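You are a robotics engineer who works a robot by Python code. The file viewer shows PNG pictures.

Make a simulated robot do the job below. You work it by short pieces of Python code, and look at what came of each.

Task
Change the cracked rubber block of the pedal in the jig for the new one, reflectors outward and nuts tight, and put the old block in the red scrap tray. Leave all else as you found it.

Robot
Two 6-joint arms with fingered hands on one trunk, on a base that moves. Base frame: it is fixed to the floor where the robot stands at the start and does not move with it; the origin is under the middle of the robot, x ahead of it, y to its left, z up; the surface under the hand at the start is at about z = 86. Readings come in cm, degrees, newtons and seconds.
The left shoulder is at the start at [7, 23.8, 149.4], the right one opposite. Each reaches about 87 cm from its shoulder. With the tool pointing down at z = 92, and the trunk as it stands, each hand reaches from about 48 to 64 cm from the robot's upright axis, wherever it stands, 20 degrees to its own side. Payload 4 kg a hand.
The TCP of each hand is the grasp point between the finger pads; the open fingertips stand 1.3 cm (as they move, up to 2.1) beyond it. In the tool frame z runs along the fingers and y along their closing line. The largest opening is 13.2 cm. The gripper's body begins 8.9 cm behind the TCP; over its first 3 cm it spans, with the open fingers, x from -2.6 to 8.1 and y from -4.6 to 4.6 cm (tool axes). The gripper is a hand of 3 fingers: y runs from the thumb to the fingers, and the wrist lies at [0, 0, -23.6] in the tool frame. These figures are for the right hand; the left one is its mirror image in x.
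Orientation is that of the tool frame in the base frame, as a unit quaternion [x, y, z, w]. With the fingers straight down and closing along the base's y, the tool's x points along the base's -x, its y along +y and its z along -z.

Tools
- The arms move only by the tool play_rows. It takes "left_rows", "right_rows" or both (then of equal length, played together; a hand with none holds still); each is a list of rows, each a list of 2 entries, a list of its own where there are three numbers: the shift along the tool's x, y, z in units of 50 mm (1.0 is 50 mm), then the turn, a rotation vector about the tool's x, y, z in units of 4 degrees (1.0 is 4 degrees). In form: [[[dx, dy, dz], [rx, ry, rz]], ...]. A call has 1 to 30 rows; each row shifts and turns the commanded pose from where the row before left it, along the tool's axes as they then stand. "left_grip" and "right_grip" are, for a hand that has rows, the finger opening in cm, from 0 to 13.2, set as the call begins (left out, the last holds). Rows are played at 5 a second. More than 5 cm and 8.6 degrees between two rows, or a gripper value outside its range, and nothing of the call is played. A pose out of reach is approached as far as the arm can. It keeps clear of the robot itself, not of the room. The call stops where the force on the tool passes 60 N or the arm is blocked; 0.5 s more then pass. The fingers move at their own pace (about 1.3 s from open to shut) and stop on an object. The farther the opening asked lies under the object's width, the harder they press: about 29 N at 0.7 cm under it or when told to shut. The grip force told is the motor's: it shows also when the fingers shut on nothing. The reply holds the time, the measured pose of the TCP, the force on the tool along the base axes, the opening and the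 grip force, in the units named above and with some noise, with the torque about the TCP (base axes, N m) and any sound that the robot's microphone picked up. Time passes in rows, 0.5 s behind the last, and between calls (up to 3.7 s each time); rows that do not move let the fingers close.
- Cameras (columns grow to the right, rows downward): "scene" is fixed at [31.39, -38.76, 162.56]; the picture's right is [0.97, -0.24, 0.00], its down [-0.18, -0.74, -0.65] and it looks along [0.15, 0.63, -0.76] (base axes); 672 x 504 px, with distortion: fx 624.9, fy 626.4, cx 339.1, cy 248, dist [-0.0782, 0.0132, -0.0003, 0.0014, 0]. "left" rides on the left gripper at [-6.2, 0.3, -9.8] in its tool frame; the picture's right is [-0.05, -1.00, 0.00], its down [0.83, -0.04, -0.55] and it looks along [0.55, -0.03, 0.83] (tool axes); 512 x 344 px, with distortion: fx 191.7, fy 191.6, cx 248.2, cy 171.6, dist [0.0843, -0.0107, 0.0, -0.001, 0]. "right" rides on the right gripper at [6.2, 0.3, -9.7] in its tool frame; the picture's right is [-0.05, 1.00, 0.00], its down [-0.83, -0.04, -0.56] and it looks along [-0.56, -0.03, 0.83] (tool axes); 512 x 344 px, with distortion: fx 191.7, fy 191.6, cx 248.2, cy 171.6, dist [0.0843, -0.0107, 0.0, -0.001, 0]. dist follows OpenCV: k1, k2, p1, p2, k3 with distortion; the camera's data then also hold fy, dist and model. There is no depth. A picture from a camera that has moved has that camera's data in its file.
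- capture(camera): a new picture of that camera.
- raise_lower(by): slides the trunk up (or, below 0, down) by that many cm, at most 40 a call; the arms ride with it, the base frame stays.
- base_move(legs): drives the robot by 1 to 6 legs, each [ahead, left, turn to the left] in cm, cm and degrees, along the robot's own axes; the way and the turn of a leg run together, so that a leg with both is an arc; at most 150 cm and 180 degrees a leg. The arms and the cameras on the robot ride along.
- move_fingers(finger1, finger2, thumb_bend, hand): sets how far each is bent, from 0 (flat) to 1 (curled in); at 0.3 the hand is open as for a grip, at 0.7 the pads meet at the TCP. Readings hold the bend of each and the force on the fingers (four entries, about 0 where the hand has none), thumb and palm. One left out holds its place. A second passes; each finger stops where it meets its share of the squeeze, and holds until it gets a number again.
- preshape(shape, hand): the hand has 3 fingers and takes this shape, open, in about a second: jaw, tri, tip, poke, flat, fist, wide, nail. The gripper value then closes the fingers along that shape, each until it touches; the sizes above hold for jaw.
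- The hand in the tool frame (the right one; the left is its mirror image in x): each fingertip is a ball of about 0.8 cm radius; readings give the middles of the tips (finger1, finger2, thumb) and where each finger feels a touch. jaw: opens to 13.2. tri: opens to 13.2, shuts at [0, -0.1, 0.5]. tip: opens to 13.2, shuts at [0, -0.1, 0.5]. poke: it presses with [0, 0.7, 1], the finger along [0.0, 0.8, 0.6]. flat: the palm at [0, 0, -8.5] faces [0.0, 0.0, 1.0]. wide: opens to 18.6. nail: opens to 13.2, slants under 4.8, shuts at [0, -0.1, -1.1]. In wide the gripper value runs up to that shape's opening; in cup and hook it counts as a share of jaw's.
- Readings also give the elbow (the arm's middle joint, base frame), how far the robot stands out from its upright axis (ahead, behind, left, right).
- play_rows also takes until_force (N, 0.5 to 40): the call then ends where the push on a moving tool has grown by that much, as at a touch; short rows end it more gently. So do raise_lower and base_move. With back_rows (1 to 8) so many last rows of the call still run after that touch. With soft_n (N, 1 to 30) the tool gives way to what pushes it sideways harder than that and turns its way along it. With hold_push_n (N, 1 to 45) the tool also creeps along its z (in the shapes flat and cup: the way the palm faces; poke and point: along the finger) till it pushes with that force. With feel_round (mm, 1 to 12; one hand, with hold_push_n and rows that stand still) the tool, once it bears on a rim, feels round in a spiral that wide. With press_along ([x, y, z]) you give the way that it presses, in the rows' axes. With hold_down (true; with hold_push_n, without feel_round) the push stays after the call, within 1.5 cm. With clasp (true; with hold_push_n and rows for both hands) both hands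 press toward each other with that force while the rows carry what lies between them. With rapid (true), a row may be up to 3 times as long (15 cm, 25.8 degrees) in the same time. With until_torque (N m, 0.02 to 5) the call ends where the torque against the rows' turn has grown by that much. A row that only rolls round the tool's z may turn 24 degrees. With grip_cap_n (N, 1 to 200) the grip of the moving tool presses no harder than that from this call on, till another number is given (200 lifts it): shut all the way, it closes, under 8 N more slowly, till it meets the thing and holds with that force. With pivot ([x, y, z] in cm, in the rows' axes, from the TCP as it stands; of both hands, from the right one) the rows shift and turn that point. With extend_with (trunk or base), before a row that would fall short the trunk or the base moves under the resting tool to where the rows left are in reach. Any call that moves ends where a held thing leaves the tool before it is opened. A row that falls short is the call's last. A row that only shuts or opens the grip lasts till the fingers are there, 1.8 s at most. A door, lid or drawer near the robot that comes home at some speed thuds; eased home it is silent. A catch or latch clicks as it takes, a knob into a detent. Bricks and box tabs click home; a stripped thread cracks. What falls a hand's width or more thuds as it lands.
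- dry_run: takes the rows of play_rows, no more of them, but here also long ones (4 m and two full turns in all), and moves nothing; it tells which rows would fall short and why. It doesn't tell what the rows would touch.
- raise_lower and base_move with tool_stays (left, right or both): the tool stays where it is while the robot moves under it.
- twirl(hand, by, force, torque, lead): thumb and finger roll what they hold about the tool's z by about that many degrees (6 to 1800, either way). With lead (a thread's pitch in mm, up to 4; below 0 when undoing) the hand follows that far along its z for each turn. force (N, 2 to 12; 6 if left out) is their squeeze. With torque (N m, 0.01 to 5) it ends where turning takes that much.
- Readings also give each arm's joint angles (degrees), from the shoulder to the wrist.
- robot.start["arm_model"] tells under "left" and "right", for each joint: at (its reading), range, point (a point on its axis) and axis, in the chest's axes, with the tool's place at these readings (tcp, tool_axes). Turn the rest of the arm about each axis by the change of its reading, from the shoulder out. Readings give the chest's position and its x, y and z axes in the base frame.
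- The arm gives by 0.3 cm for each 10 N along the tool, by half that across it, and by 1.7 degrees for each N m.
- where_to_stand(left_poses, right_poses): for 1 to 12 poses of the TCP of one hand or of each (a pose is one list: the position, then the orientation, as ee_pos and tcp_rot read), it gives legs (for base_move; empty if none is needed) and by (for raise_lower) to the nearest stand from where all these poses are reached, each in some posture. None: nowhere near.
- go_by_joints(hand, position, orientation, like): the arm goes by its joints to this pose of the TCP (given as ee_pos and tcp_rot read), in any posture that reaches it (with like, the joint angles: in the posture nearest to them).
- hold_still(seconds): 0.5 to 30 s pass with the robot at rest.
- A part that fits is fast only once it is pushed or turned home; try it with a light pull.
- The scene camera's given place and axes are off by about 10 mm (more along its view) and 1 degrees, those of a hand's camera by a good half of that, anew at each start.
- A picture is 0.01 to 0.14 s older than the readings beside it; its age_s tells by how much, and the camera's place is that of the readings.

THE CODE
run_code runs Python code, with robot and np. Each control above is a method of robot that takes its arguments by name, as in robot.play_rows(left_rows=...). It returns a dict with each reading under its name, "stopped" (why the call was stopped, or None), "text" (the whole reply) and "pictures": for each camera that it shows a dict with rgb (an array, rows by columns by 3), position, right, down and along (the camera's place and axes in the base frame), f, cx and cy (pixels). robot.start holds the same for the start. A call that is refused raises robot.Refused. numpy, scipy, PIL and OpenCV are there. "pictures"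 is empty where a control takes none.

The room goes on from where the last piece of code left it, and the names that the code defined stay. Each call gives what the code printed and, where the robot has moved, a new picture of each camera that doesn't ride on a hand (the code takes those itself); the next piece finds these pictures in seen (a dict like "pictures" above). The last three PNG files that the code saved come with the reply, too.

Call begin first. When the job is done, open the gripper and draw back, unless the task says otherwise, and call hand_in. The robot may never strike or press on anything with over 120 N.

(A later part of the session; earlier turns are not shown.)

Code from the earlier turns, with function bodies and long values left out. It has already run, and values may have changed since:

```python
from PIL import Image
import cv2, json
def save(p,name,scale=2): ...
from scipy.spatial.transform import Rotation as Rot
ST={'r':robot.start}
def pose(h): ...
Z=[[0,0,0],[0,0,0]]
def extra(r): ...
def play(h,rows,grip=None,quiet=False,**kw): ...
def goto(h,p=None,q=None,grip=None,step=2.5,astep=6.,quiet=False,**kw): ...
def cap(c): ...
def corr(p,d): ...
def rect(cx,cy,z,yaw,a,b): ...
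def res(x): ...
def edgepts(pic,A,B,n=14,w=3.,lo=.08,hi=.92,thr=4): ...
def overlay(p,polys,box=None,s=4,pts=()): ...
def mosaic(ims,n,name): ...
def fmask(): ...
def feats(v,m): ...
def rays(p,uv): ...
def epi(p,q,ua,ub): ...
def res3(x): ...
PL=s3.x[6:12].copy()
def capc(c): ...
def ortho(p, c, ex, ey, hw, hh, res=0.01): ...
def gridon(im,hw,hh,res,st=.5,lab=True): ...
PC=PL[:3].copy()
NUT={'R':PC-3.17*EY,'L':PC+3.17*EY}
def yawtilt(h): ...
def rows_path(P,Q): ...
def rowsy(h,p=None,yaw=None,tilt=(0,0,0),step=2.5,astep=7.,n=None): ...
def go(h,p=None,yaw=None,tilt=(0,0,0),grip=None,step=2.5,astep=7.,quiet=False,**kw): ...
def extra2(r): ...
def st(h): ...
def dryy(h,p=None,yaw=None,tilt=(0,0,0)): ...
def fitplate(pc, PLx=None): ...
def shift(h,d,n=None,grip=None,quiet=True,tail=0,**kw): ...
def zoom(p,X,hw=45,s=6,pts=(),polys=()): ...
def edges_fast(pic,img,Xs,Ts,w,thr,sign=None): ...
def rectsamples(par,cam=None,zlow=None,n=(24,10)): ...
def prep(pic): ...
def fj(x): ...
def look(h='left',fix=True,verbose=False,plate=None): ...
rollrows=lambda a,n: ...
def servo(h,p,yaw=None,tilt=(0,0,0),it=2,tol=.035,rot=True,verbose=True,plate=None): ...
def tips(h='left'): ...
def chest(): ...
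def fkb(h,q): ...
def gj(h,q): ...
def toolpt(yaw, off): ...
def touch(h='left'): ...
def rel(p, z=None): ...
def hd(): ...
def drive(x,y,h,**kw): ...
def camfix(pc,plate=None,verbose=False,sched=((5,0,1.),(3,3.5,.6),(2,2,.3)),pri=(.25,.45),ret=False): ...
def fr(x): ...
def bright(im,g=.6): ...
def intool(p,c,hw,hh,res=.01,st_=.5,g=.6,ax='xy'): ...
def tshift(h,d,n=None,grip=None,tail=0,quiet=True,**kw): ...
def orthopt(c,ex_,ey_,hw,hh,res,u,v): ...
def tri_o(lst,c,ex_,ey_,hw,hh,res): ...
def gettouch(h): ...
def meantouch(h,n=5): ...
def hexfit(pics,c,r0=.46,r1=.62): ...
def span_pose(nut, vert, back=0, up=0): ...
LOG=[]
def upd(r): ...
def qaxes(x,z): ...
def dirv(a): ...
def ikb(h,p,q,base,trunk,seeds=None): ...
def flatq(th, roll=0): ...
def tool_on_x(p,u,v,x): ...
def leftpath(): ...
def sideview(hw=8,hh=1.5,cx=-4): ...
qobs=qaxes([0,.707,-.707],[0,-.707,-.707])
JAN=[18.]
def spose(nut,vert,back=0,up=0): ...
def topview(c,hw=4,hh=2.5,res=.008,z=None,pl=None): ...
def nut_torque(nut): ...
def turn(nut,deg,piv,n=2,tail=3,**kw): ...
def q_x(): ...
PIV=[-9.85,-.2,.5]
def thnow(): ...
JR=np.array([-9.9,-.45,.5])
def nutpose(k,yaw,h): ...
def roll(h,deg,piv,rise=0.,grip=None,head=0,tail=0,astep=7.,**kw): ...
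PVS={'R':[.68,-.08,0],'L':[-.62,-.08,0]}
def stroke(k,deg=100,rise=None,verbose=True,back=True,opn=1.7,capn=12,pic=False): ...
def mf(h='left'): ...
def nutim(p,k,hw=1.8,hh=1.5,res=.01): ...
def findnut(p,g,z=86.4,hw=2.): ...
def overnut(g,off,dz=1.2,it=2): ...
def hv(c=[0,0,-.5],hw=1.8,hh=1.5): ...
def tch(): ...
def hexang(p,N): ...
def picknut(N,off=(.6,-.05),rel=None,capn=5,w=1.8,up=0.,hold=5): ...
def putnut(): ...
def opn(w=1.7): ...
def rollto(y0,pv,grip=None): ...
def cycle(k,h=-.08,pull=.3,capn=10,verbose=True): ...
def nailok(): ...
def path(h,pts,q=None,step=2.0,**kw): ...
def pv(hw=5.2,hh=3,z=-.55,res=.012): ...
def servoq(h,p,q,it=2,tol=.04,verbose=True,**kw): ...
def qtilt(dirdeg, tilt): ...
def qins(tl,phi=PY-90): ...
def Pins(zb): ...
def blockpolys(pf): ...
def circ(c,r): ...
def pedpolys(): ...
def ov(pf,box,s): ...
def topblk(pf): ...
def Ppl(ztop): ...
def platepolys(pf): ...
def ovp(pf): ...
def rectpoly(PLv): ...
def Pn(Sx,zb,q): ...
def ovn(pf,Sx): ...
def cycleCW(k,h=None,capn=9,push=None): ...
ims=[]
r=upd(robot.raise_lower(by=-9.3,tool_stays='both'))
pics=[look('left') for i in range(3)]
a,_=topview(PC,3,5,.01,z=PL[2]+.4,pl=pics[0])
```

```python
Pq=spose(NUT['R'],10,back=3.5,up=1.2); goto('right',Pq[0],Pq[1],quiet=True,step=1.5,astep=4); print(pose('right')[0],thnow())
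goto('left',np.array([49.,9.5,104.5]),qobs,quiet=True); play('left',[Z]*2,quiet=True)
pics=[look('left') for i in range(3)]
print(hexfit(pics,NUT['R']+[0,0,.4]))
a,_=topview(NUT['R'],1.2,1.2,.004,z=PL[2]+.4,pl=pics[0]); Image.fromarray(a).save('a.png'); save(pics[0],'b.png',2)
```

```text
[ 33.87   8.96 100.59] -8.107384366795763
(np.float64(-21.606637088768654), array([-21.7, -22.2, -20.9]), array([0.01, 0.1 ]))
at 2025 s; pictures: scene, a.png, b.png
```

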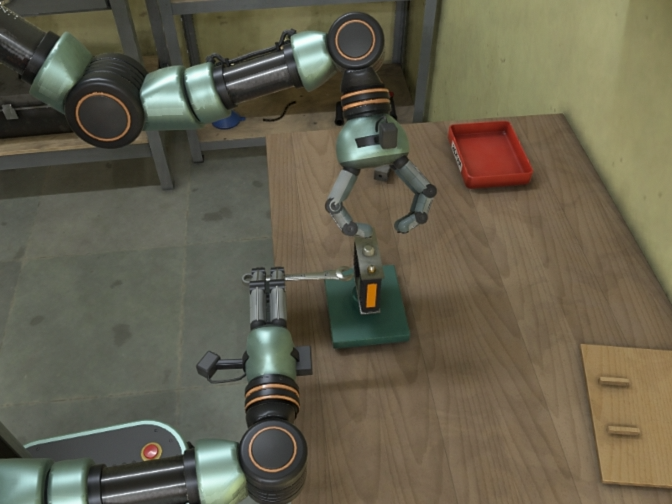

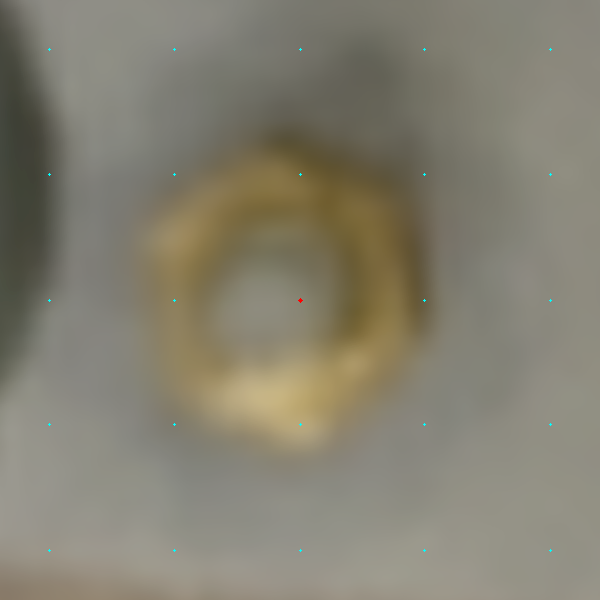

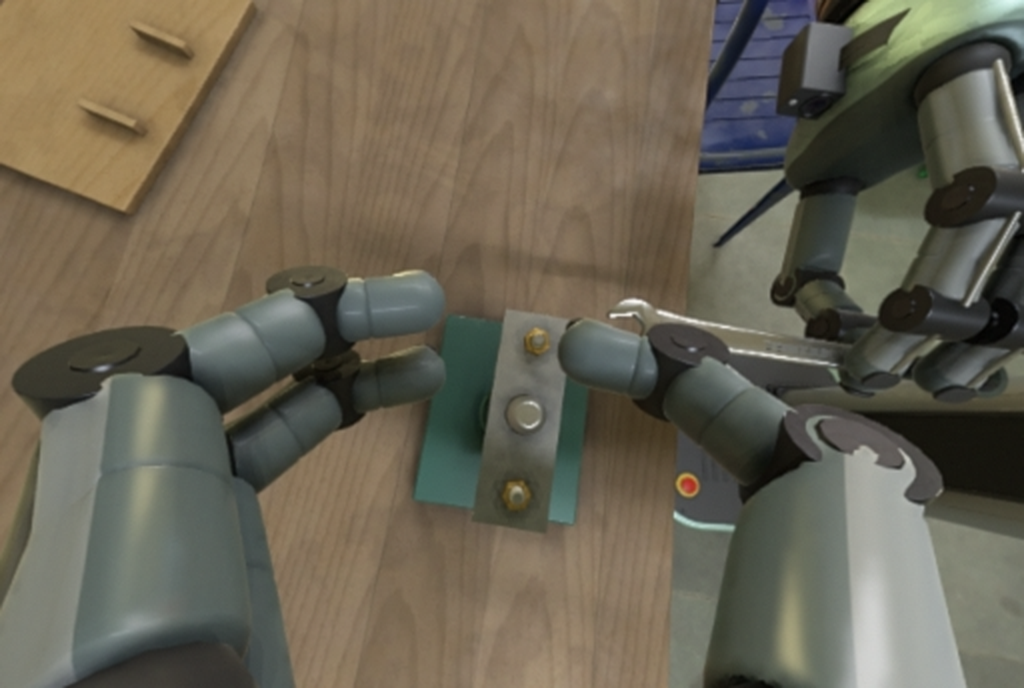

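```python
sd=[ST['r']['right_joint angles']]
print(sd,robot.start['arm_model']['right']['range'])
for base,tr in [((-12,14,0),-12),((-10,6,0),-12),((-9,2,0),-12),((-10,3,5),-14),((-8,0,5),-12)]:
    out=[]
    for th in (24,10,-10,-25,-37):
        Pq=spose(NUT['R'],th+18); s=ikb('right',Pq[0],Pq[1],base,tr,sd); out.append((th,s[0].astype(int).tolist() if s else None))
    print(base,tr,out)
    print('   left',ikb('left',[49.5,15,104.5],qobs,base,tr,[ST['r']['left_joint angles']]))
```

```text
[[2.1, 6.1, 0.0, 84.7, 96.3, -82.4, -93.4]] [[-66.0, 170.0], [-23.0, 147.0], [0.0, 0.0], [2.0, 144.0], [-164.0, 164.0], [-115.0, 115.0], [-172.0, 172.0]]
(-12, 14, 0) -12 [(24, None), (10, [28, 7, 0, 47, 92, -104, -106]), (-10, [8, 5, 0, 75, 96, -81, -97]), (-25, [-2, -1, 0, 86, 91, -65, -96]), (-37, [-7, -9, 0, 91, 86, -53, -97])]
   left [array([ 42.,  -7.,   0.,  63.,  40., -98.,  13.])]
(-10, 6, 0) -12 [(24, [45, 0, 0, 16, 78, -111, -120]), (10, [22, -1, 0, 57, 87, -99, -102]), (-10, [4, -6, 0, 79, 85, -79, -97]), (-25, [-5, -14, 0, 88, 79, -65, -98]), (-37, [-11, -22, 0, 90, 75, -54, -103])]
   left [array([  37.,    3.,    0.,   71.,   49., -104.,   13.])]
(-9, 2, 0) -12 [(24, [39, -4, 0, 28, 78, -108, -114]), (10, [20, -6, 0, 59, 83, -97, -101]), (-10, [3, -12, 0, 79, 79, -78, -97]), (-25, [-7, -21, 0, 87, 74, -64, -100]), (-37, None)]
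   left [array([  36.,    8.,    0.,   73.,   54., -105.,   12.])]
(-10, 3, 5) -14 [(24, [31, 1, 0, 45, 86, -109, -104]), (10, [16, 0, 0, 68, 90, -95, -96]), (-10, [1, -6, 0, 87, 85, -75, -92]), (-25, [-8, -15, 0, 94, 77, -61, -94]), (-37, None)]
   left [array([  43.,   -0.,    0.,   65.,   47., -106.,   10.])]
(-8, 0, 5) -12 [(24, [28, -2, 0, 46, 84, -107, -106]), (10, [14, -4, 0, 68, 86, -94, -99]), (-10, [-2, -11, 0, 85, 81, -74, -97]), (-25, [-10, -20, 0, 91, 75, -61, -101]), (-37, None)]
   left [array([  39.,    4.,    0.,   69.,   50., -107.,    9.])]
at 2025 s; pictures: none, as the robot has not moved
```

```python
goto('left',np.array([49.5,15,104.5]),qobs,quiet=True)
r=drive(-8.5,1.5,4,tool_stays='both'); print(pose('left')[0],pose('right')[0],thnow(),r['chest position'])
play('right',[Z]*3,0,quiet=True,grip_cap_n=28)
V=39.
Pq=spose(NUT['R'],V,back=2.2,up=.6); r=goto('right',Pq[0],Pq[1],quiet=True,step=1.2,astep=4); play('right',[Z]*2,quiet=True); print(pose('right')[0],Pq[0],thnow(),ST['r']['right_joint angles'])
def chk(k,name='a.png',z=.5):
    a,pl=topview(NUT[k]-[1,0,0],3.5,2.5,.008,z=PL[2]+z); b=sideview(8,2,-7)
    b=cv2.resize(b,None,fx=a.shape[1]/b.shape[1],fy=a.shape[1]/b.shape[1])
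    Image.fromarray(np.vstack([a[:, :min(a.shape[1],b.shape[1])],b[:, :min(a.shape[1],b.shape[1])]])).save(name); return pl
pl=chk('R',z=1.1)
```

```text
base [-9.4, 4.5, 0.1] None [66.2, 26.0, 33.2, 29.9]
   >> cut short: leg 1
[ 49.45  15.28 104.48] [ 33.86   9.34 100.5 ] -8.107384366795763 [-9.17, 4.63, 137.26]
[36.44  3.23 99.9 ] [ 36.48   3.38 100.06] 21.10996089642075 [26.6, -0.4, 0.0, 50.7, 84.9, -110.2, -103.6]
at 2033 s; pictures: scene, a.png
```

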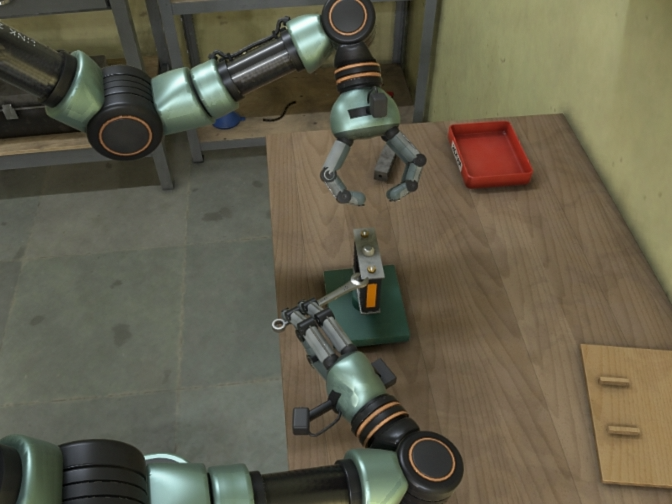

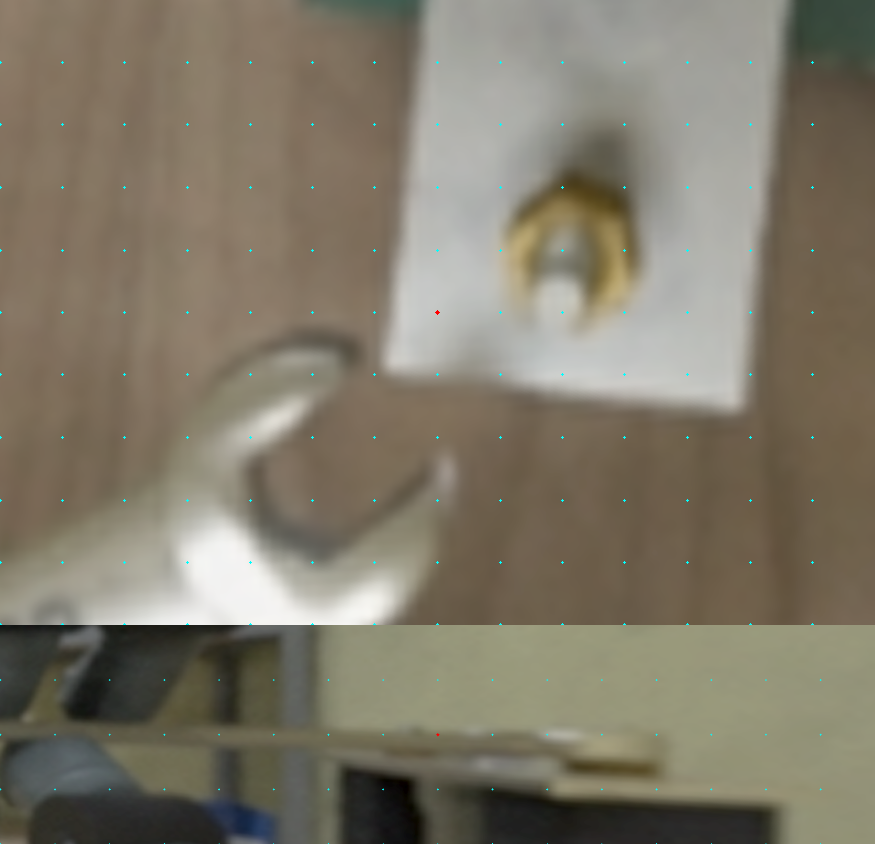

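```python
r=shift('right',dirv(V-90)*.24+dirv(V)*.55+[0,0,-.3],n=3,tail=2,until_force=4); print(r['stopped'],pose('right')[0])
def chk(k,name='a.png',z=.5,V=None):
    pl=look('left'); c=NUT[k].copy(); c[2]=PL[2]+z; V=thnow()+JAN[0] if V is None else V
    a=gridon(bright(ortho(pl,c-dirv(V)*1.,dirv(V),dirv(V+90),3,1.8,.006),.8),3,1.8,.006); b=sideview(8,2,-7)
    b=cv2.resize(b,(a.shape[1],int(b.shape[0]*a.shape[1]/b.shape[1])))
    Image.fromarray(np.vstack([a,b])).save(name); return pl
pl=chk('R',z=.65,V=V)
```

```text
None [37.09  3.44 99.77]
at 2034 s; pictures: scene, a.png
```

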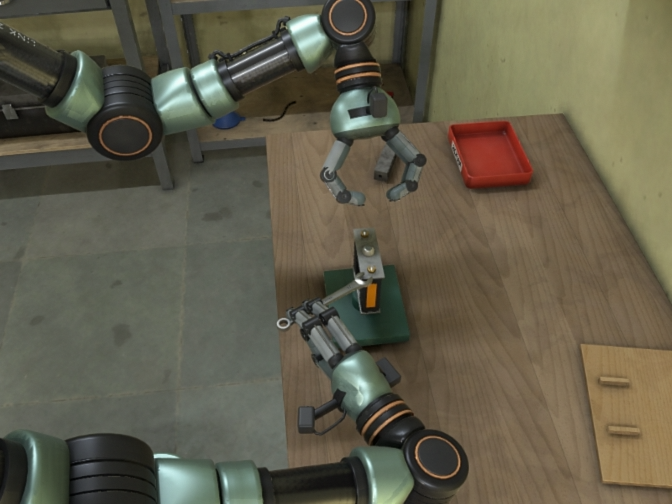

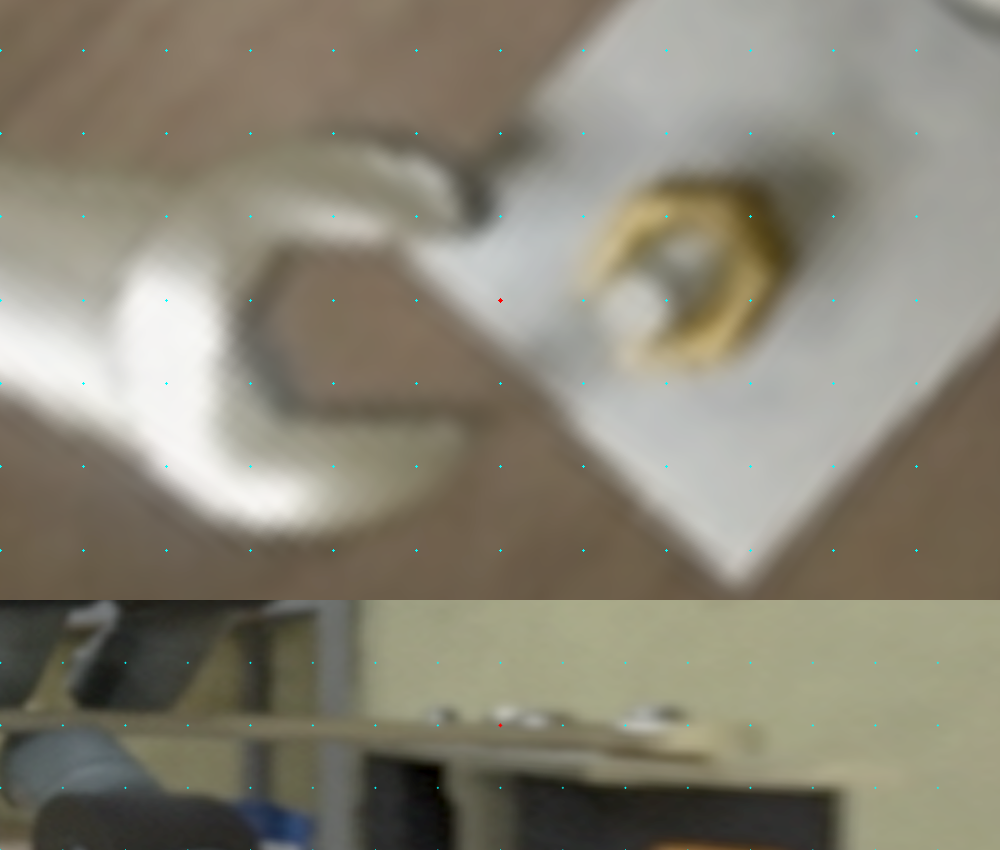

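```python
r=shift('right',dirv(V+90)*.15+dirv(V)*.35+[0,0,-.2],n=3,tail=2,until_force=4); print(r['stopped'],pose('right')[0],mf('right'))
pl=chk('R',z=.5,V=V)
```

```text
None [37.39  3.68 99.42] [ 0.46 -0.17 -0.61]
at 2035 s; pictures: scene, a.png
```

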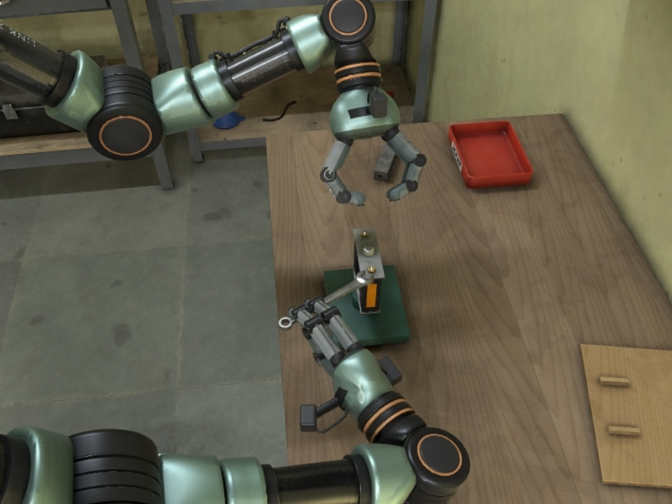

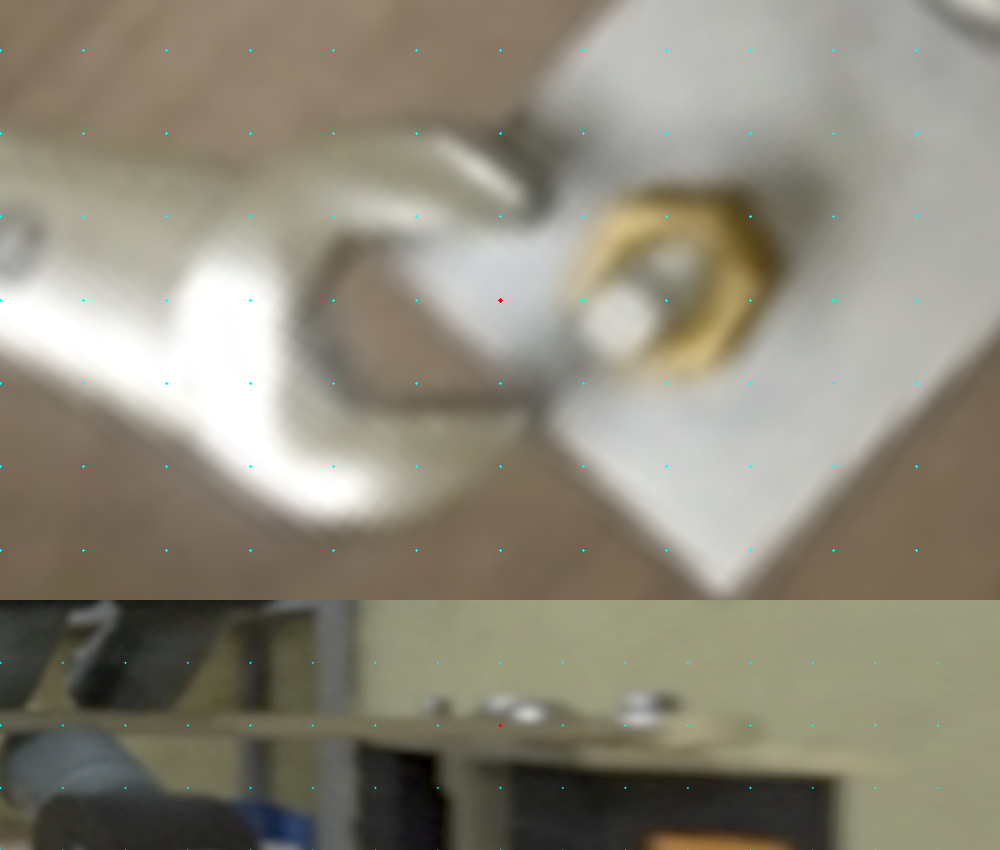

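```python
r=shift('right',dirv(V+90)*.1+dirv(V)*.25,n=2,tail=1,until_force=5); print(r['stopped'])
r=shift('right',dirv(V+1.5)*1.5,n=12,until_force=6); print(r['stopped']); play('right',[Z]*3,quiet=True); print(pose('right')[0],mf('right'),gettouch('right'))
pl=chk('R',z=.5,V=V)
```

```text
None
stopped in row 6 (right hand): the force on the tool changed by as much as was asked; the commanded pose now lies on the row's line, as far along as the tool got
[37.64  4.12 99.41] [-2.97 -1.29 -0.41] [[1.16, 0.18, 0.55], [-1.11, 0.26, 0.46], [-0.01, -0.05, 0.47]]
at 2039 s; pictures: scene, a.png
```

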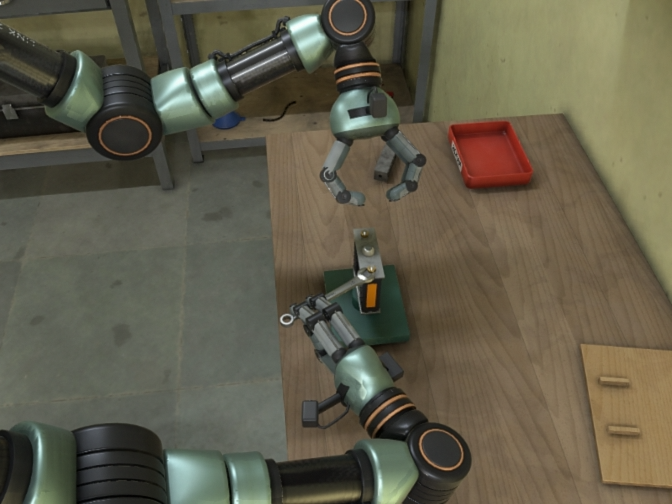

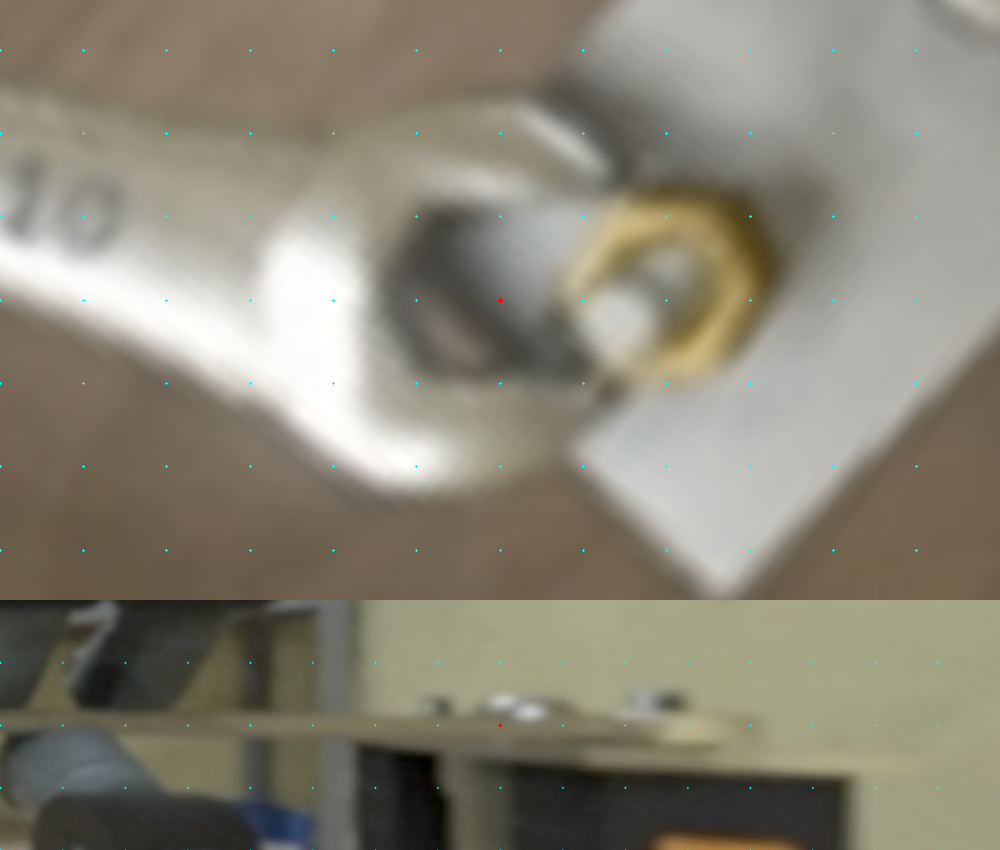

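```python
r=shift('right',-dirv(V)*.15+dirv(V-90)*.08,n=1,tail=1)
r=shift('right',dirv(V+1.5)*1.35,n=12,until_force=7); print(r['stopped']); play('right',[Z]*3,quiet=True); print(pose('right')[0],mf('right'),ST['r']['right_wrist_torque'],gettouch('right'))
pl=chk('R',z=.5,V=V)
```

```text
stopped in row 5 (right hand): the force on the tool changed by as much as was asked; the commanded pose now lies on the row's line, as far along as the tool got
[37.73  4.02 99.42] [-2.93 -1.69 -0.24] [-0.02, -0.01, 0.01] [[1.21, 0.12, 0.47], [-1.12, 0.27, 0.54], [0.05, -0.07, 0.39]]
at 2041 s; pictures: scene, a.png
```

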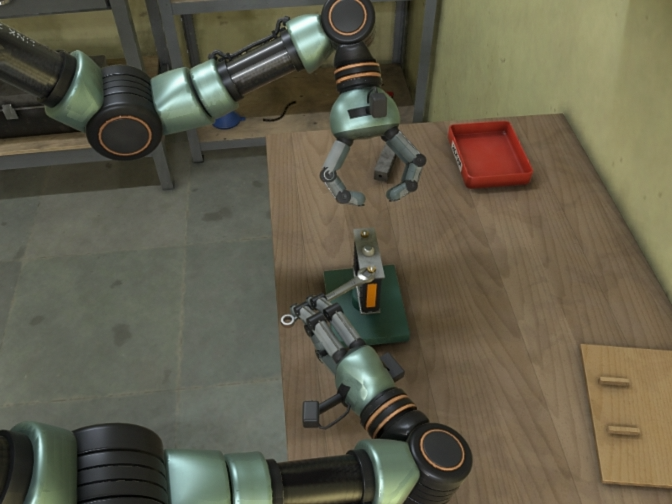

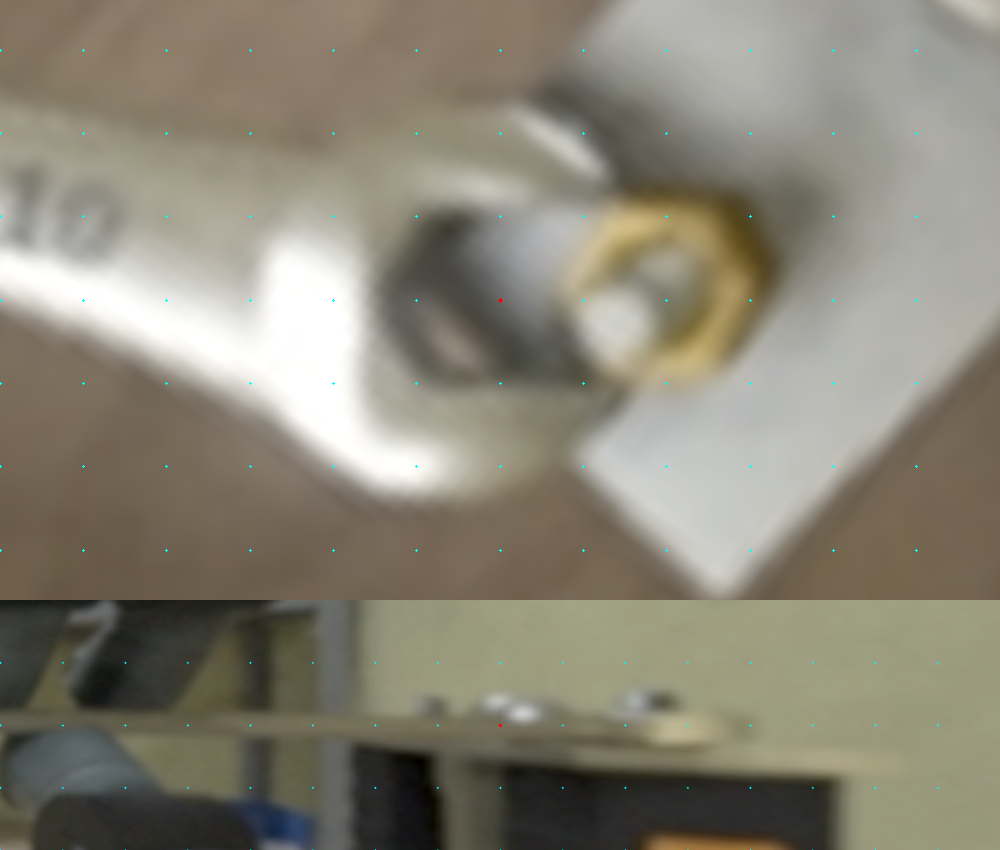

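```python
def depth(k):
    p,q=pose('right'); J=p+q.apply(JR); Vn=thnow()+JAN[0]; d=J-NUT[k]; return d@dirv(Vn),d@dirv(Vn+90)
print(depth('R'))
for off in (.16,.09,.09):
    r=shift('right',-dirv(V)*.2+dirv(V+90)*off,n=1,tail=1)
    r=shift('right',dirv(V+1.5)*1.35,n=12,until_force=7); play('right',[Z]*3,quiet=True); print(off,r['stopped'] and r['stopped'][:20],depth('R'),mf('right'),ST['r']['right_wrist_torque'])
    if depth('R')[0]>-.5: break
pl=chk('R',z=.5,V=V)
```

```text
(np.float64(-0.8180349992280308), np.float64(-0.25109781196537595))
0.16 None (np.float64(0.2821530057650133), np.float64(0.015952252415988844)) [-4.2  -2.15 -0.26] [0.06, -0.03, -0.03]
at 2046 s; pictures: scene, a.png
```

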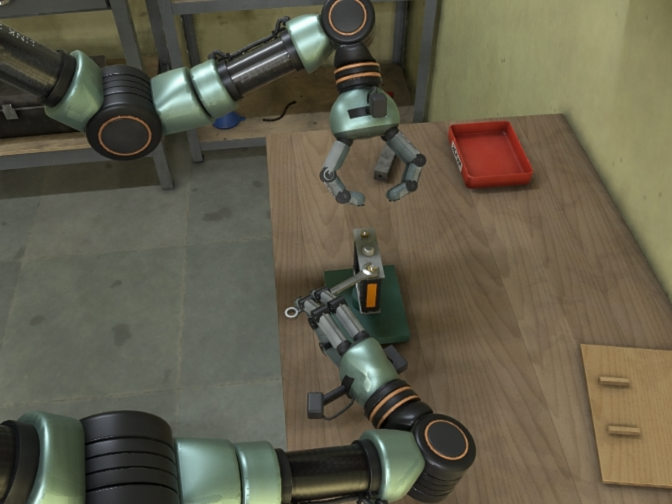

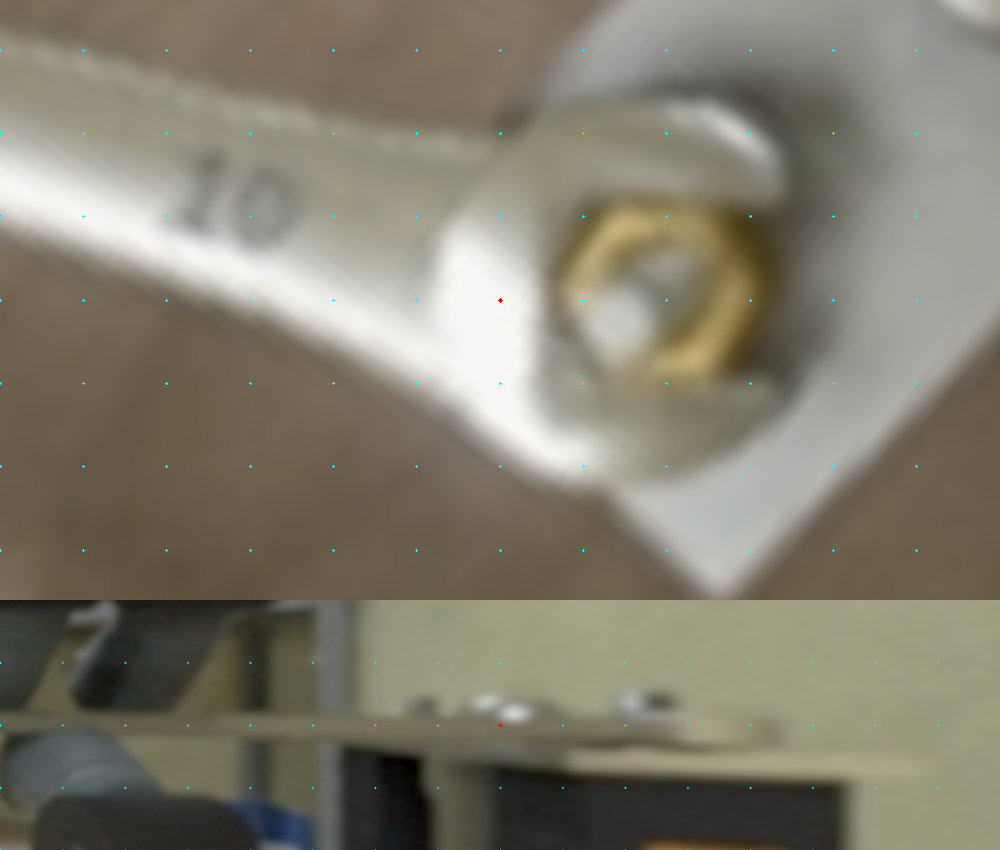

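```python
shift('right',-dirv(V)*.05,n=1,tail=3); print(nut_torque(NUT['R']))
PIV=[-9.7,-.2,.5]
ims=[]
def jim(k):
    pl=look('left'); c=NUT[k].copy(); c[2]=PL[2]+.5
    return gridon(bright(ortho(pl,c-[.5,0,0],[1,0,0],[0,1,0],2.2,1.8,.01),.8),2.2,1.8,.01)
ims.append(jim('R'))
for i in range(8):
    tq=turn(NUT['R'],-4,PIV,tail=6)
    if i%2: ims.append(jim('R'))
    if abs(tq)>.3 or ST['r']['stopped']: break
ims.append(jim('R')); mosaic(ims,3,'a.png')
```

```text
(np.float64(-0.0008392123467915284), array([ 5.02,  0.15, -0.41]))
th 17.2 torque 0.17 F [ 4.56  0.12 -1.75] T [0.02, 0.01, 0.02] touch [[1.19, 0.2, 0.44], [-1.07, 0.17, 0.6], [0.01, -0.16, 0.44]] 
th 13.2 torque 0.20 F [ 4.05  0.03 -2.29] T [0.02, 0.01, -0.01] touch [[1.19, 0.19, 0.46], [-1.11, 0.2, 0.58], [-0.07, -0.2, 0.38]] 
th 9.2 torque 0.27 F [ 3.71 -0.07 -2.9 ] T [0.05, 0.02, 0.01] touch [[1.17, 0.22, 0.55], [-1.01, 0.22, 0.36], [0.0, -0.25, 0.38]] 
th 5.2 torque 0.22 F [ 4.03 -0.29 -2.4 ] T [0.05, 0.04, 0.0] touch [[1.15, 0.24, 0.5], [-1.13, 0.14, 0.36], [-0.01, -0.22, 0.41]] 
th 1.2 torque 0.21 F [ 3.91 -0.13 -2.54] T [0.02, 0.03, -0.02] touch [[1.18, 0.24, 0.53], [-1.16, 0.24, 0.4], [-0.01, -0.22, 0.33]] 
th -2.6 torque 0.27 F [ 4.72 -0.29 -2.81] T [0.01, 0.03, 0.02] touch [[1.27, 0.18, 0.44], [-1.15, 0.19, 0.47], [-0.08, -0.16, 0.36]] 
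th -6.6 torque 0.24 F [ 4.34 -0.02 -2.63] T [0.03, -0.01, 0.0] touch [[1.23, 0.27, 0.43], [-1.1, 0.23, 0.36], [0.03, -0.27, 0.37]] 
th -11.0 torque 0.25 F [ 3.87 -0.23 -2.59] T [0.04, 0.01, 0.01] touch [[1.22, 0.2, 0.52], [-1.08, 0.19, 0.44], [0.01, -0.22, 0.48]]
at 2060 s; pictures: scene, a.png
```

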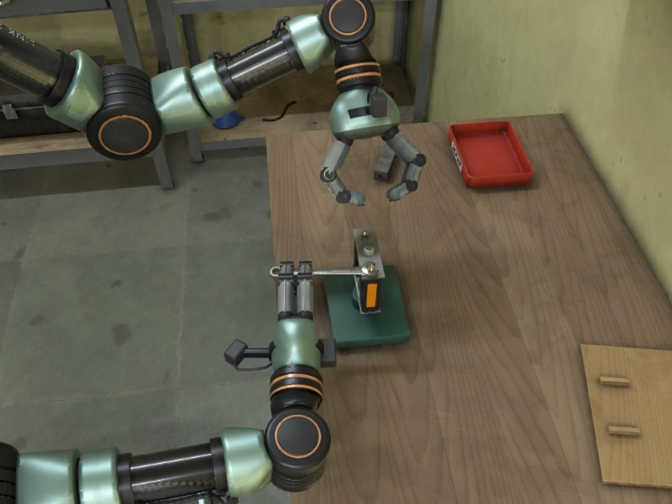

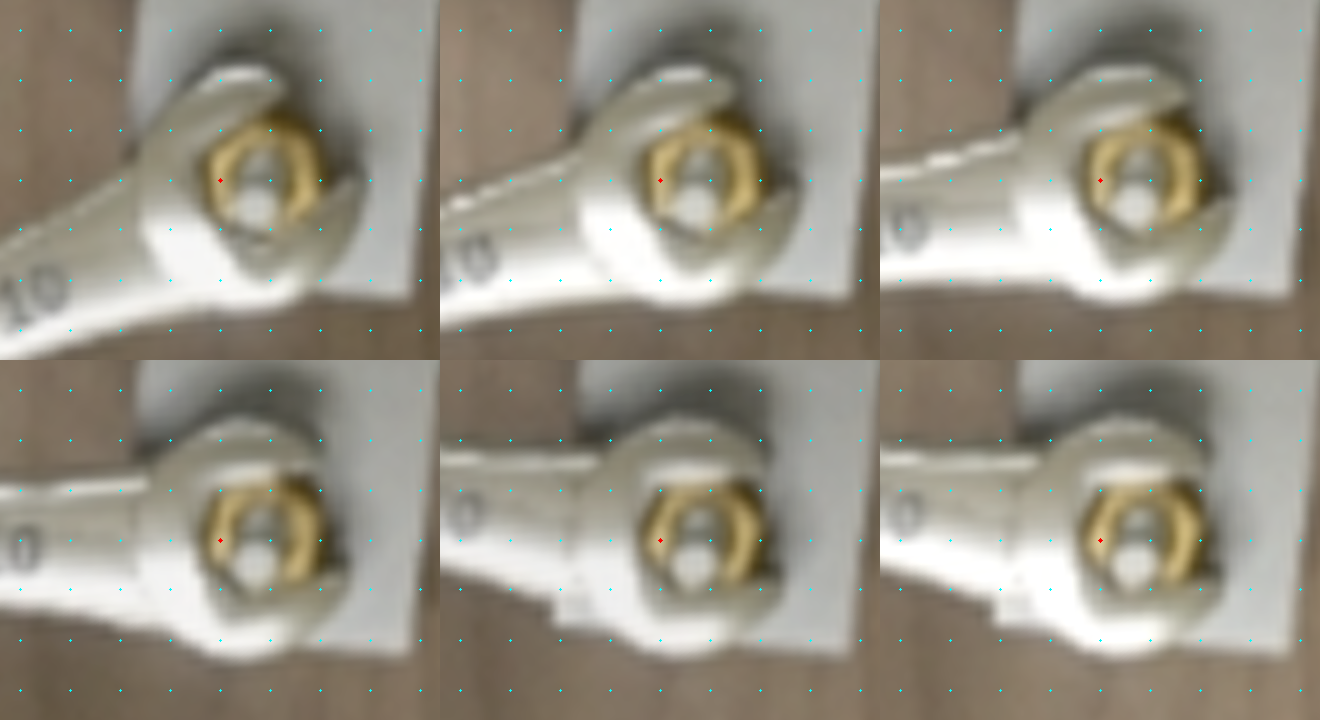

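```python
for i in range(3):
    r=upd(robot.hold_still(seconds=2)); print(nut_torque(NUT['R']),r['right_wrist_torque'])
look('left',verbose=True); print(ST['r']['right_joint angles'],ST['r']['right_elbow'],ST['r']['chest position'])
ps=cap('scene'); save(ps,'a.png',2)
print(LOG)
```

```text
(np.float64(0.22999472946698726), array([ 2.93, -0.11, -2.26])) [0.04, 0.01, 0.02]
(np.float64(0.23999472946698727), array([ 2.93, -0.15, -2.26])) [0.06, 0.03, 0.03]
(np.float64(0.2040172396902553), array([ 2.8 ,  0.09, -2.19])) [0.07, 0.02, 0.0]
camfix [ 0.15  0.23 -0.03  0.09  0.01 -0.16] jig 77 / 79 plate 66 / 76
[2.3, -9.1, 0.0, 81.6, 82.1, -77.7, -96.3] [1.83, -14.11, 105.8] [-9.13, 4.37, 137.26]
[(935.2, 'stopped in row 1 (left hand): the held thing left the tool; the commanded pose is now the measured one'), '935 s: "held thing left" message was only the thumb leaving nut R on its stud', (990.8, 'heard: thud'), (990.8, 'stopped in row 6 (left hand): the held thing left the tool; the commanded pose is now the measured one'), (991.5, 'stopped in row 1 (left hand): the held thing left the tool; the commanded pose is now the measured one'), 'MISHAP 4: nut R slipped from left pinch and fell ~14 cm on the bench', (1134.6, 'stopped in row 2 (left hand): the held thing left the tool; the commanded pose is now the measured one')]
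at 2066 s; pictures: scene, a.png
```

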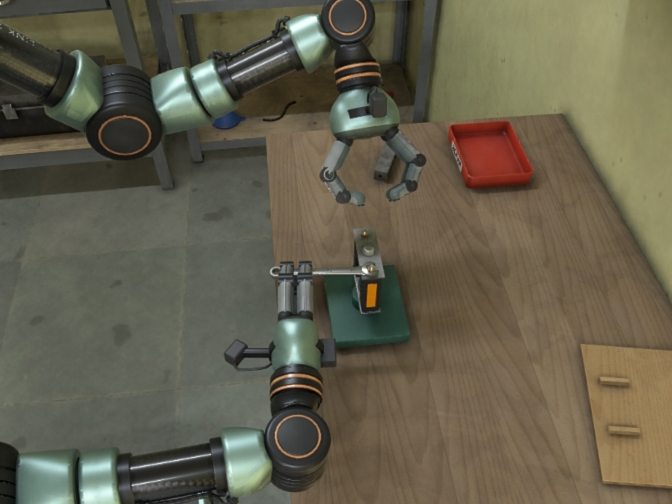

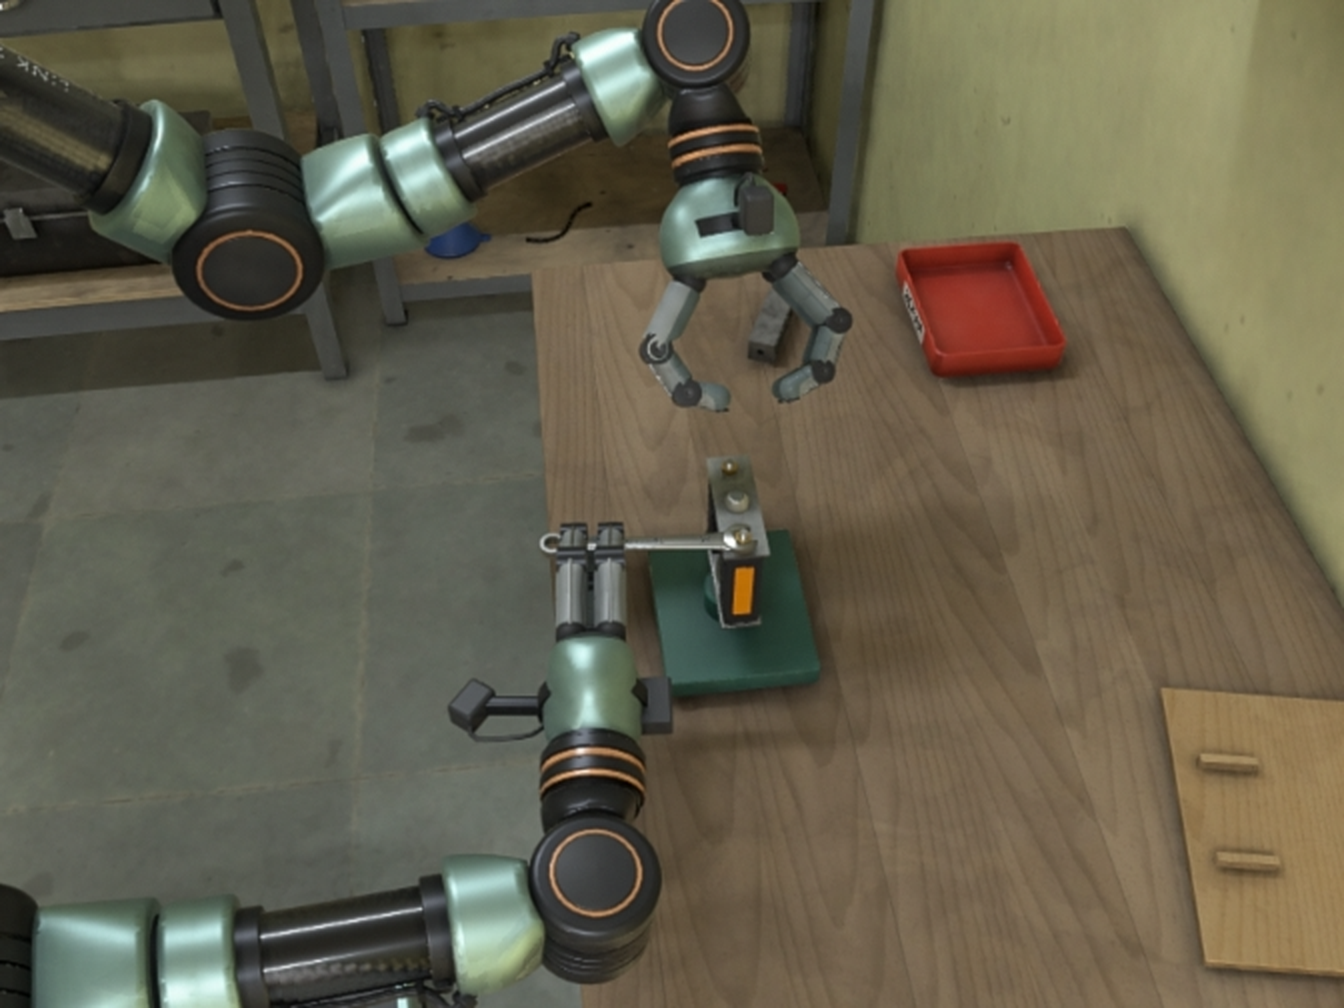

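```python
def turn2(k,deg,piv=None,tail=7,n=2,**kw):
    piv=piv or PIV; p,q=pose('right'); ax=q.inv().apply([0,0,1.])
    r=play('right',[[[0,0,0],[float(a) for a in ax*deg/n/4]]]*n+[Z]*tail,quiet=True,pivot=[float(a) for a in piv],**kw)
    tq,F=nut_torque(NUT[k]); print('th %.1f  T %.2f  (by force alone %.2f)'%(thnow(),tq,-F[2]*.098),'F',F,'Tw',r['right_wrist_torque'],r['stopped'] or ''); extra2(r); return -F[2]*.098
ims=[jim('R')]
for i in range(6): turn2('R',3)
ims.append(jim('R'))
for i in range(7): turn2('R',-3)
ims.append(jim('R')); mosaic(ims,3,'a.png')
```

```text
th -8.2  T -0.02  (by force alone 0.06) F [ 3.63 -0.43 -0.63] Tw [0.04, 0.0, -0.07] 
th -4.9  T -0.06  (by force alone 0.02) F [ 2.86 -0.6  -0.16] Tw [-0.04, 0.03, -0.07] 
th -1.9  T -0.02  (by force alone 0.03) F [ 3.23 -0.22 -0.29] Tw [0.03, 0.02, -0.04] 
th 1.1  T -0.14  (by force alone -0.11) F [ 4.03 -0.57  1.12] Tw [0.07, 0.01, -0.03] 
th 4.1  T -0.21  (by force alone -0.14) F [ 3.31 -0.75  1.4 ] Tw [0.0, 0.06, -0.06] 
th 7.0  T -0.21  (by force alone -0.16) F [ 3.46 -0.29  1.65] Tw [0.02, 0.04, -0.05] 
th 4.3  T 0.01  (by force alone 0.02) F [ 4.05 -0.32 -0.19] Tw [0.01, 0.0, 0.01] 
th 1.3  T -0.01  (by force alone 0.01) F [ 3.56 -0.72 -0.05] Tw [-0.02, 0.04, 0.0] 
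th -1.9  T 0.04  (by force alone 0.05) F [ 3.82 -0.61 -0.47] Tw [0.04, 0.02, 0.01] 
th -4.7  T 0.22  (by force alone 0.22) F [ 3.11 -0.12 -2.28] Tw [0.01, 0.02, 0.01] 
th -7.9  T 0.24  (by force alone 0.27) F [ 3.85 -0.3  -2.72] Tw [0.02, 0.04, -0.01] 
th -11.0  T 0.28  (by force alone 0.27) F [ 3.73 -0.33 -2.8 ] Tw [0.01, 0.03, 0.02] 
th -12.6  T 0.29  (by force alone 0.29) F [ 3.63 -0.23 -2.96] Tw [0.06, 0.03, 0.02]
at 2091 s; pictures: scene, a.png
```

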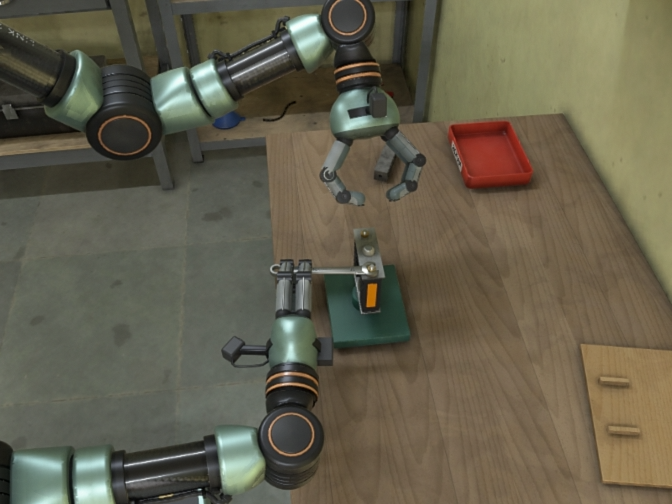

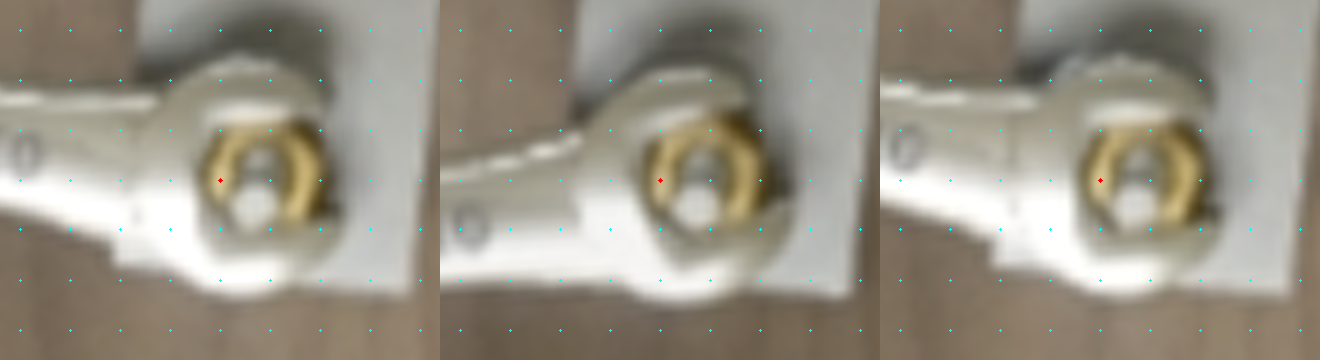

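```python
turn2('R',5.5,tail=2); Vn=thnow()+JAN[0]; shift('right',-dirv(Vn)*.35,n=2,tail=2); print(depth('R'),mf('right'))
r=drive(-12,17,0,tool_stays='both'); print(pose('left')[0],pose('right')[0],thnow(),depth('R'),r['right_contact_force'])
pl=chk('R',z=.5)
```

```text
th -7.3  T 0.01  (by force alone 0.03) F [ 5.23 -0.97 -0.28] Tw [0.01, 0.06, 0.0] 
(np.float64(-0.01645928137247422), np.float64(0.15538799527838965)) [ 0.52  0.09 -0.02]
base [-12.14, 17.06, 0.0] None [68.9, 25.5, 30.1, 35.0]
[ 49.57  14.96 104.35] [37.42  9.65 99.49] -7.37996307214467 (np.float64(0.06534478393088584), np.float64(0.08847533247720919)) [-0.5, 0.1, -0.6]
at 2096 s; pictures: scene, a.png
```

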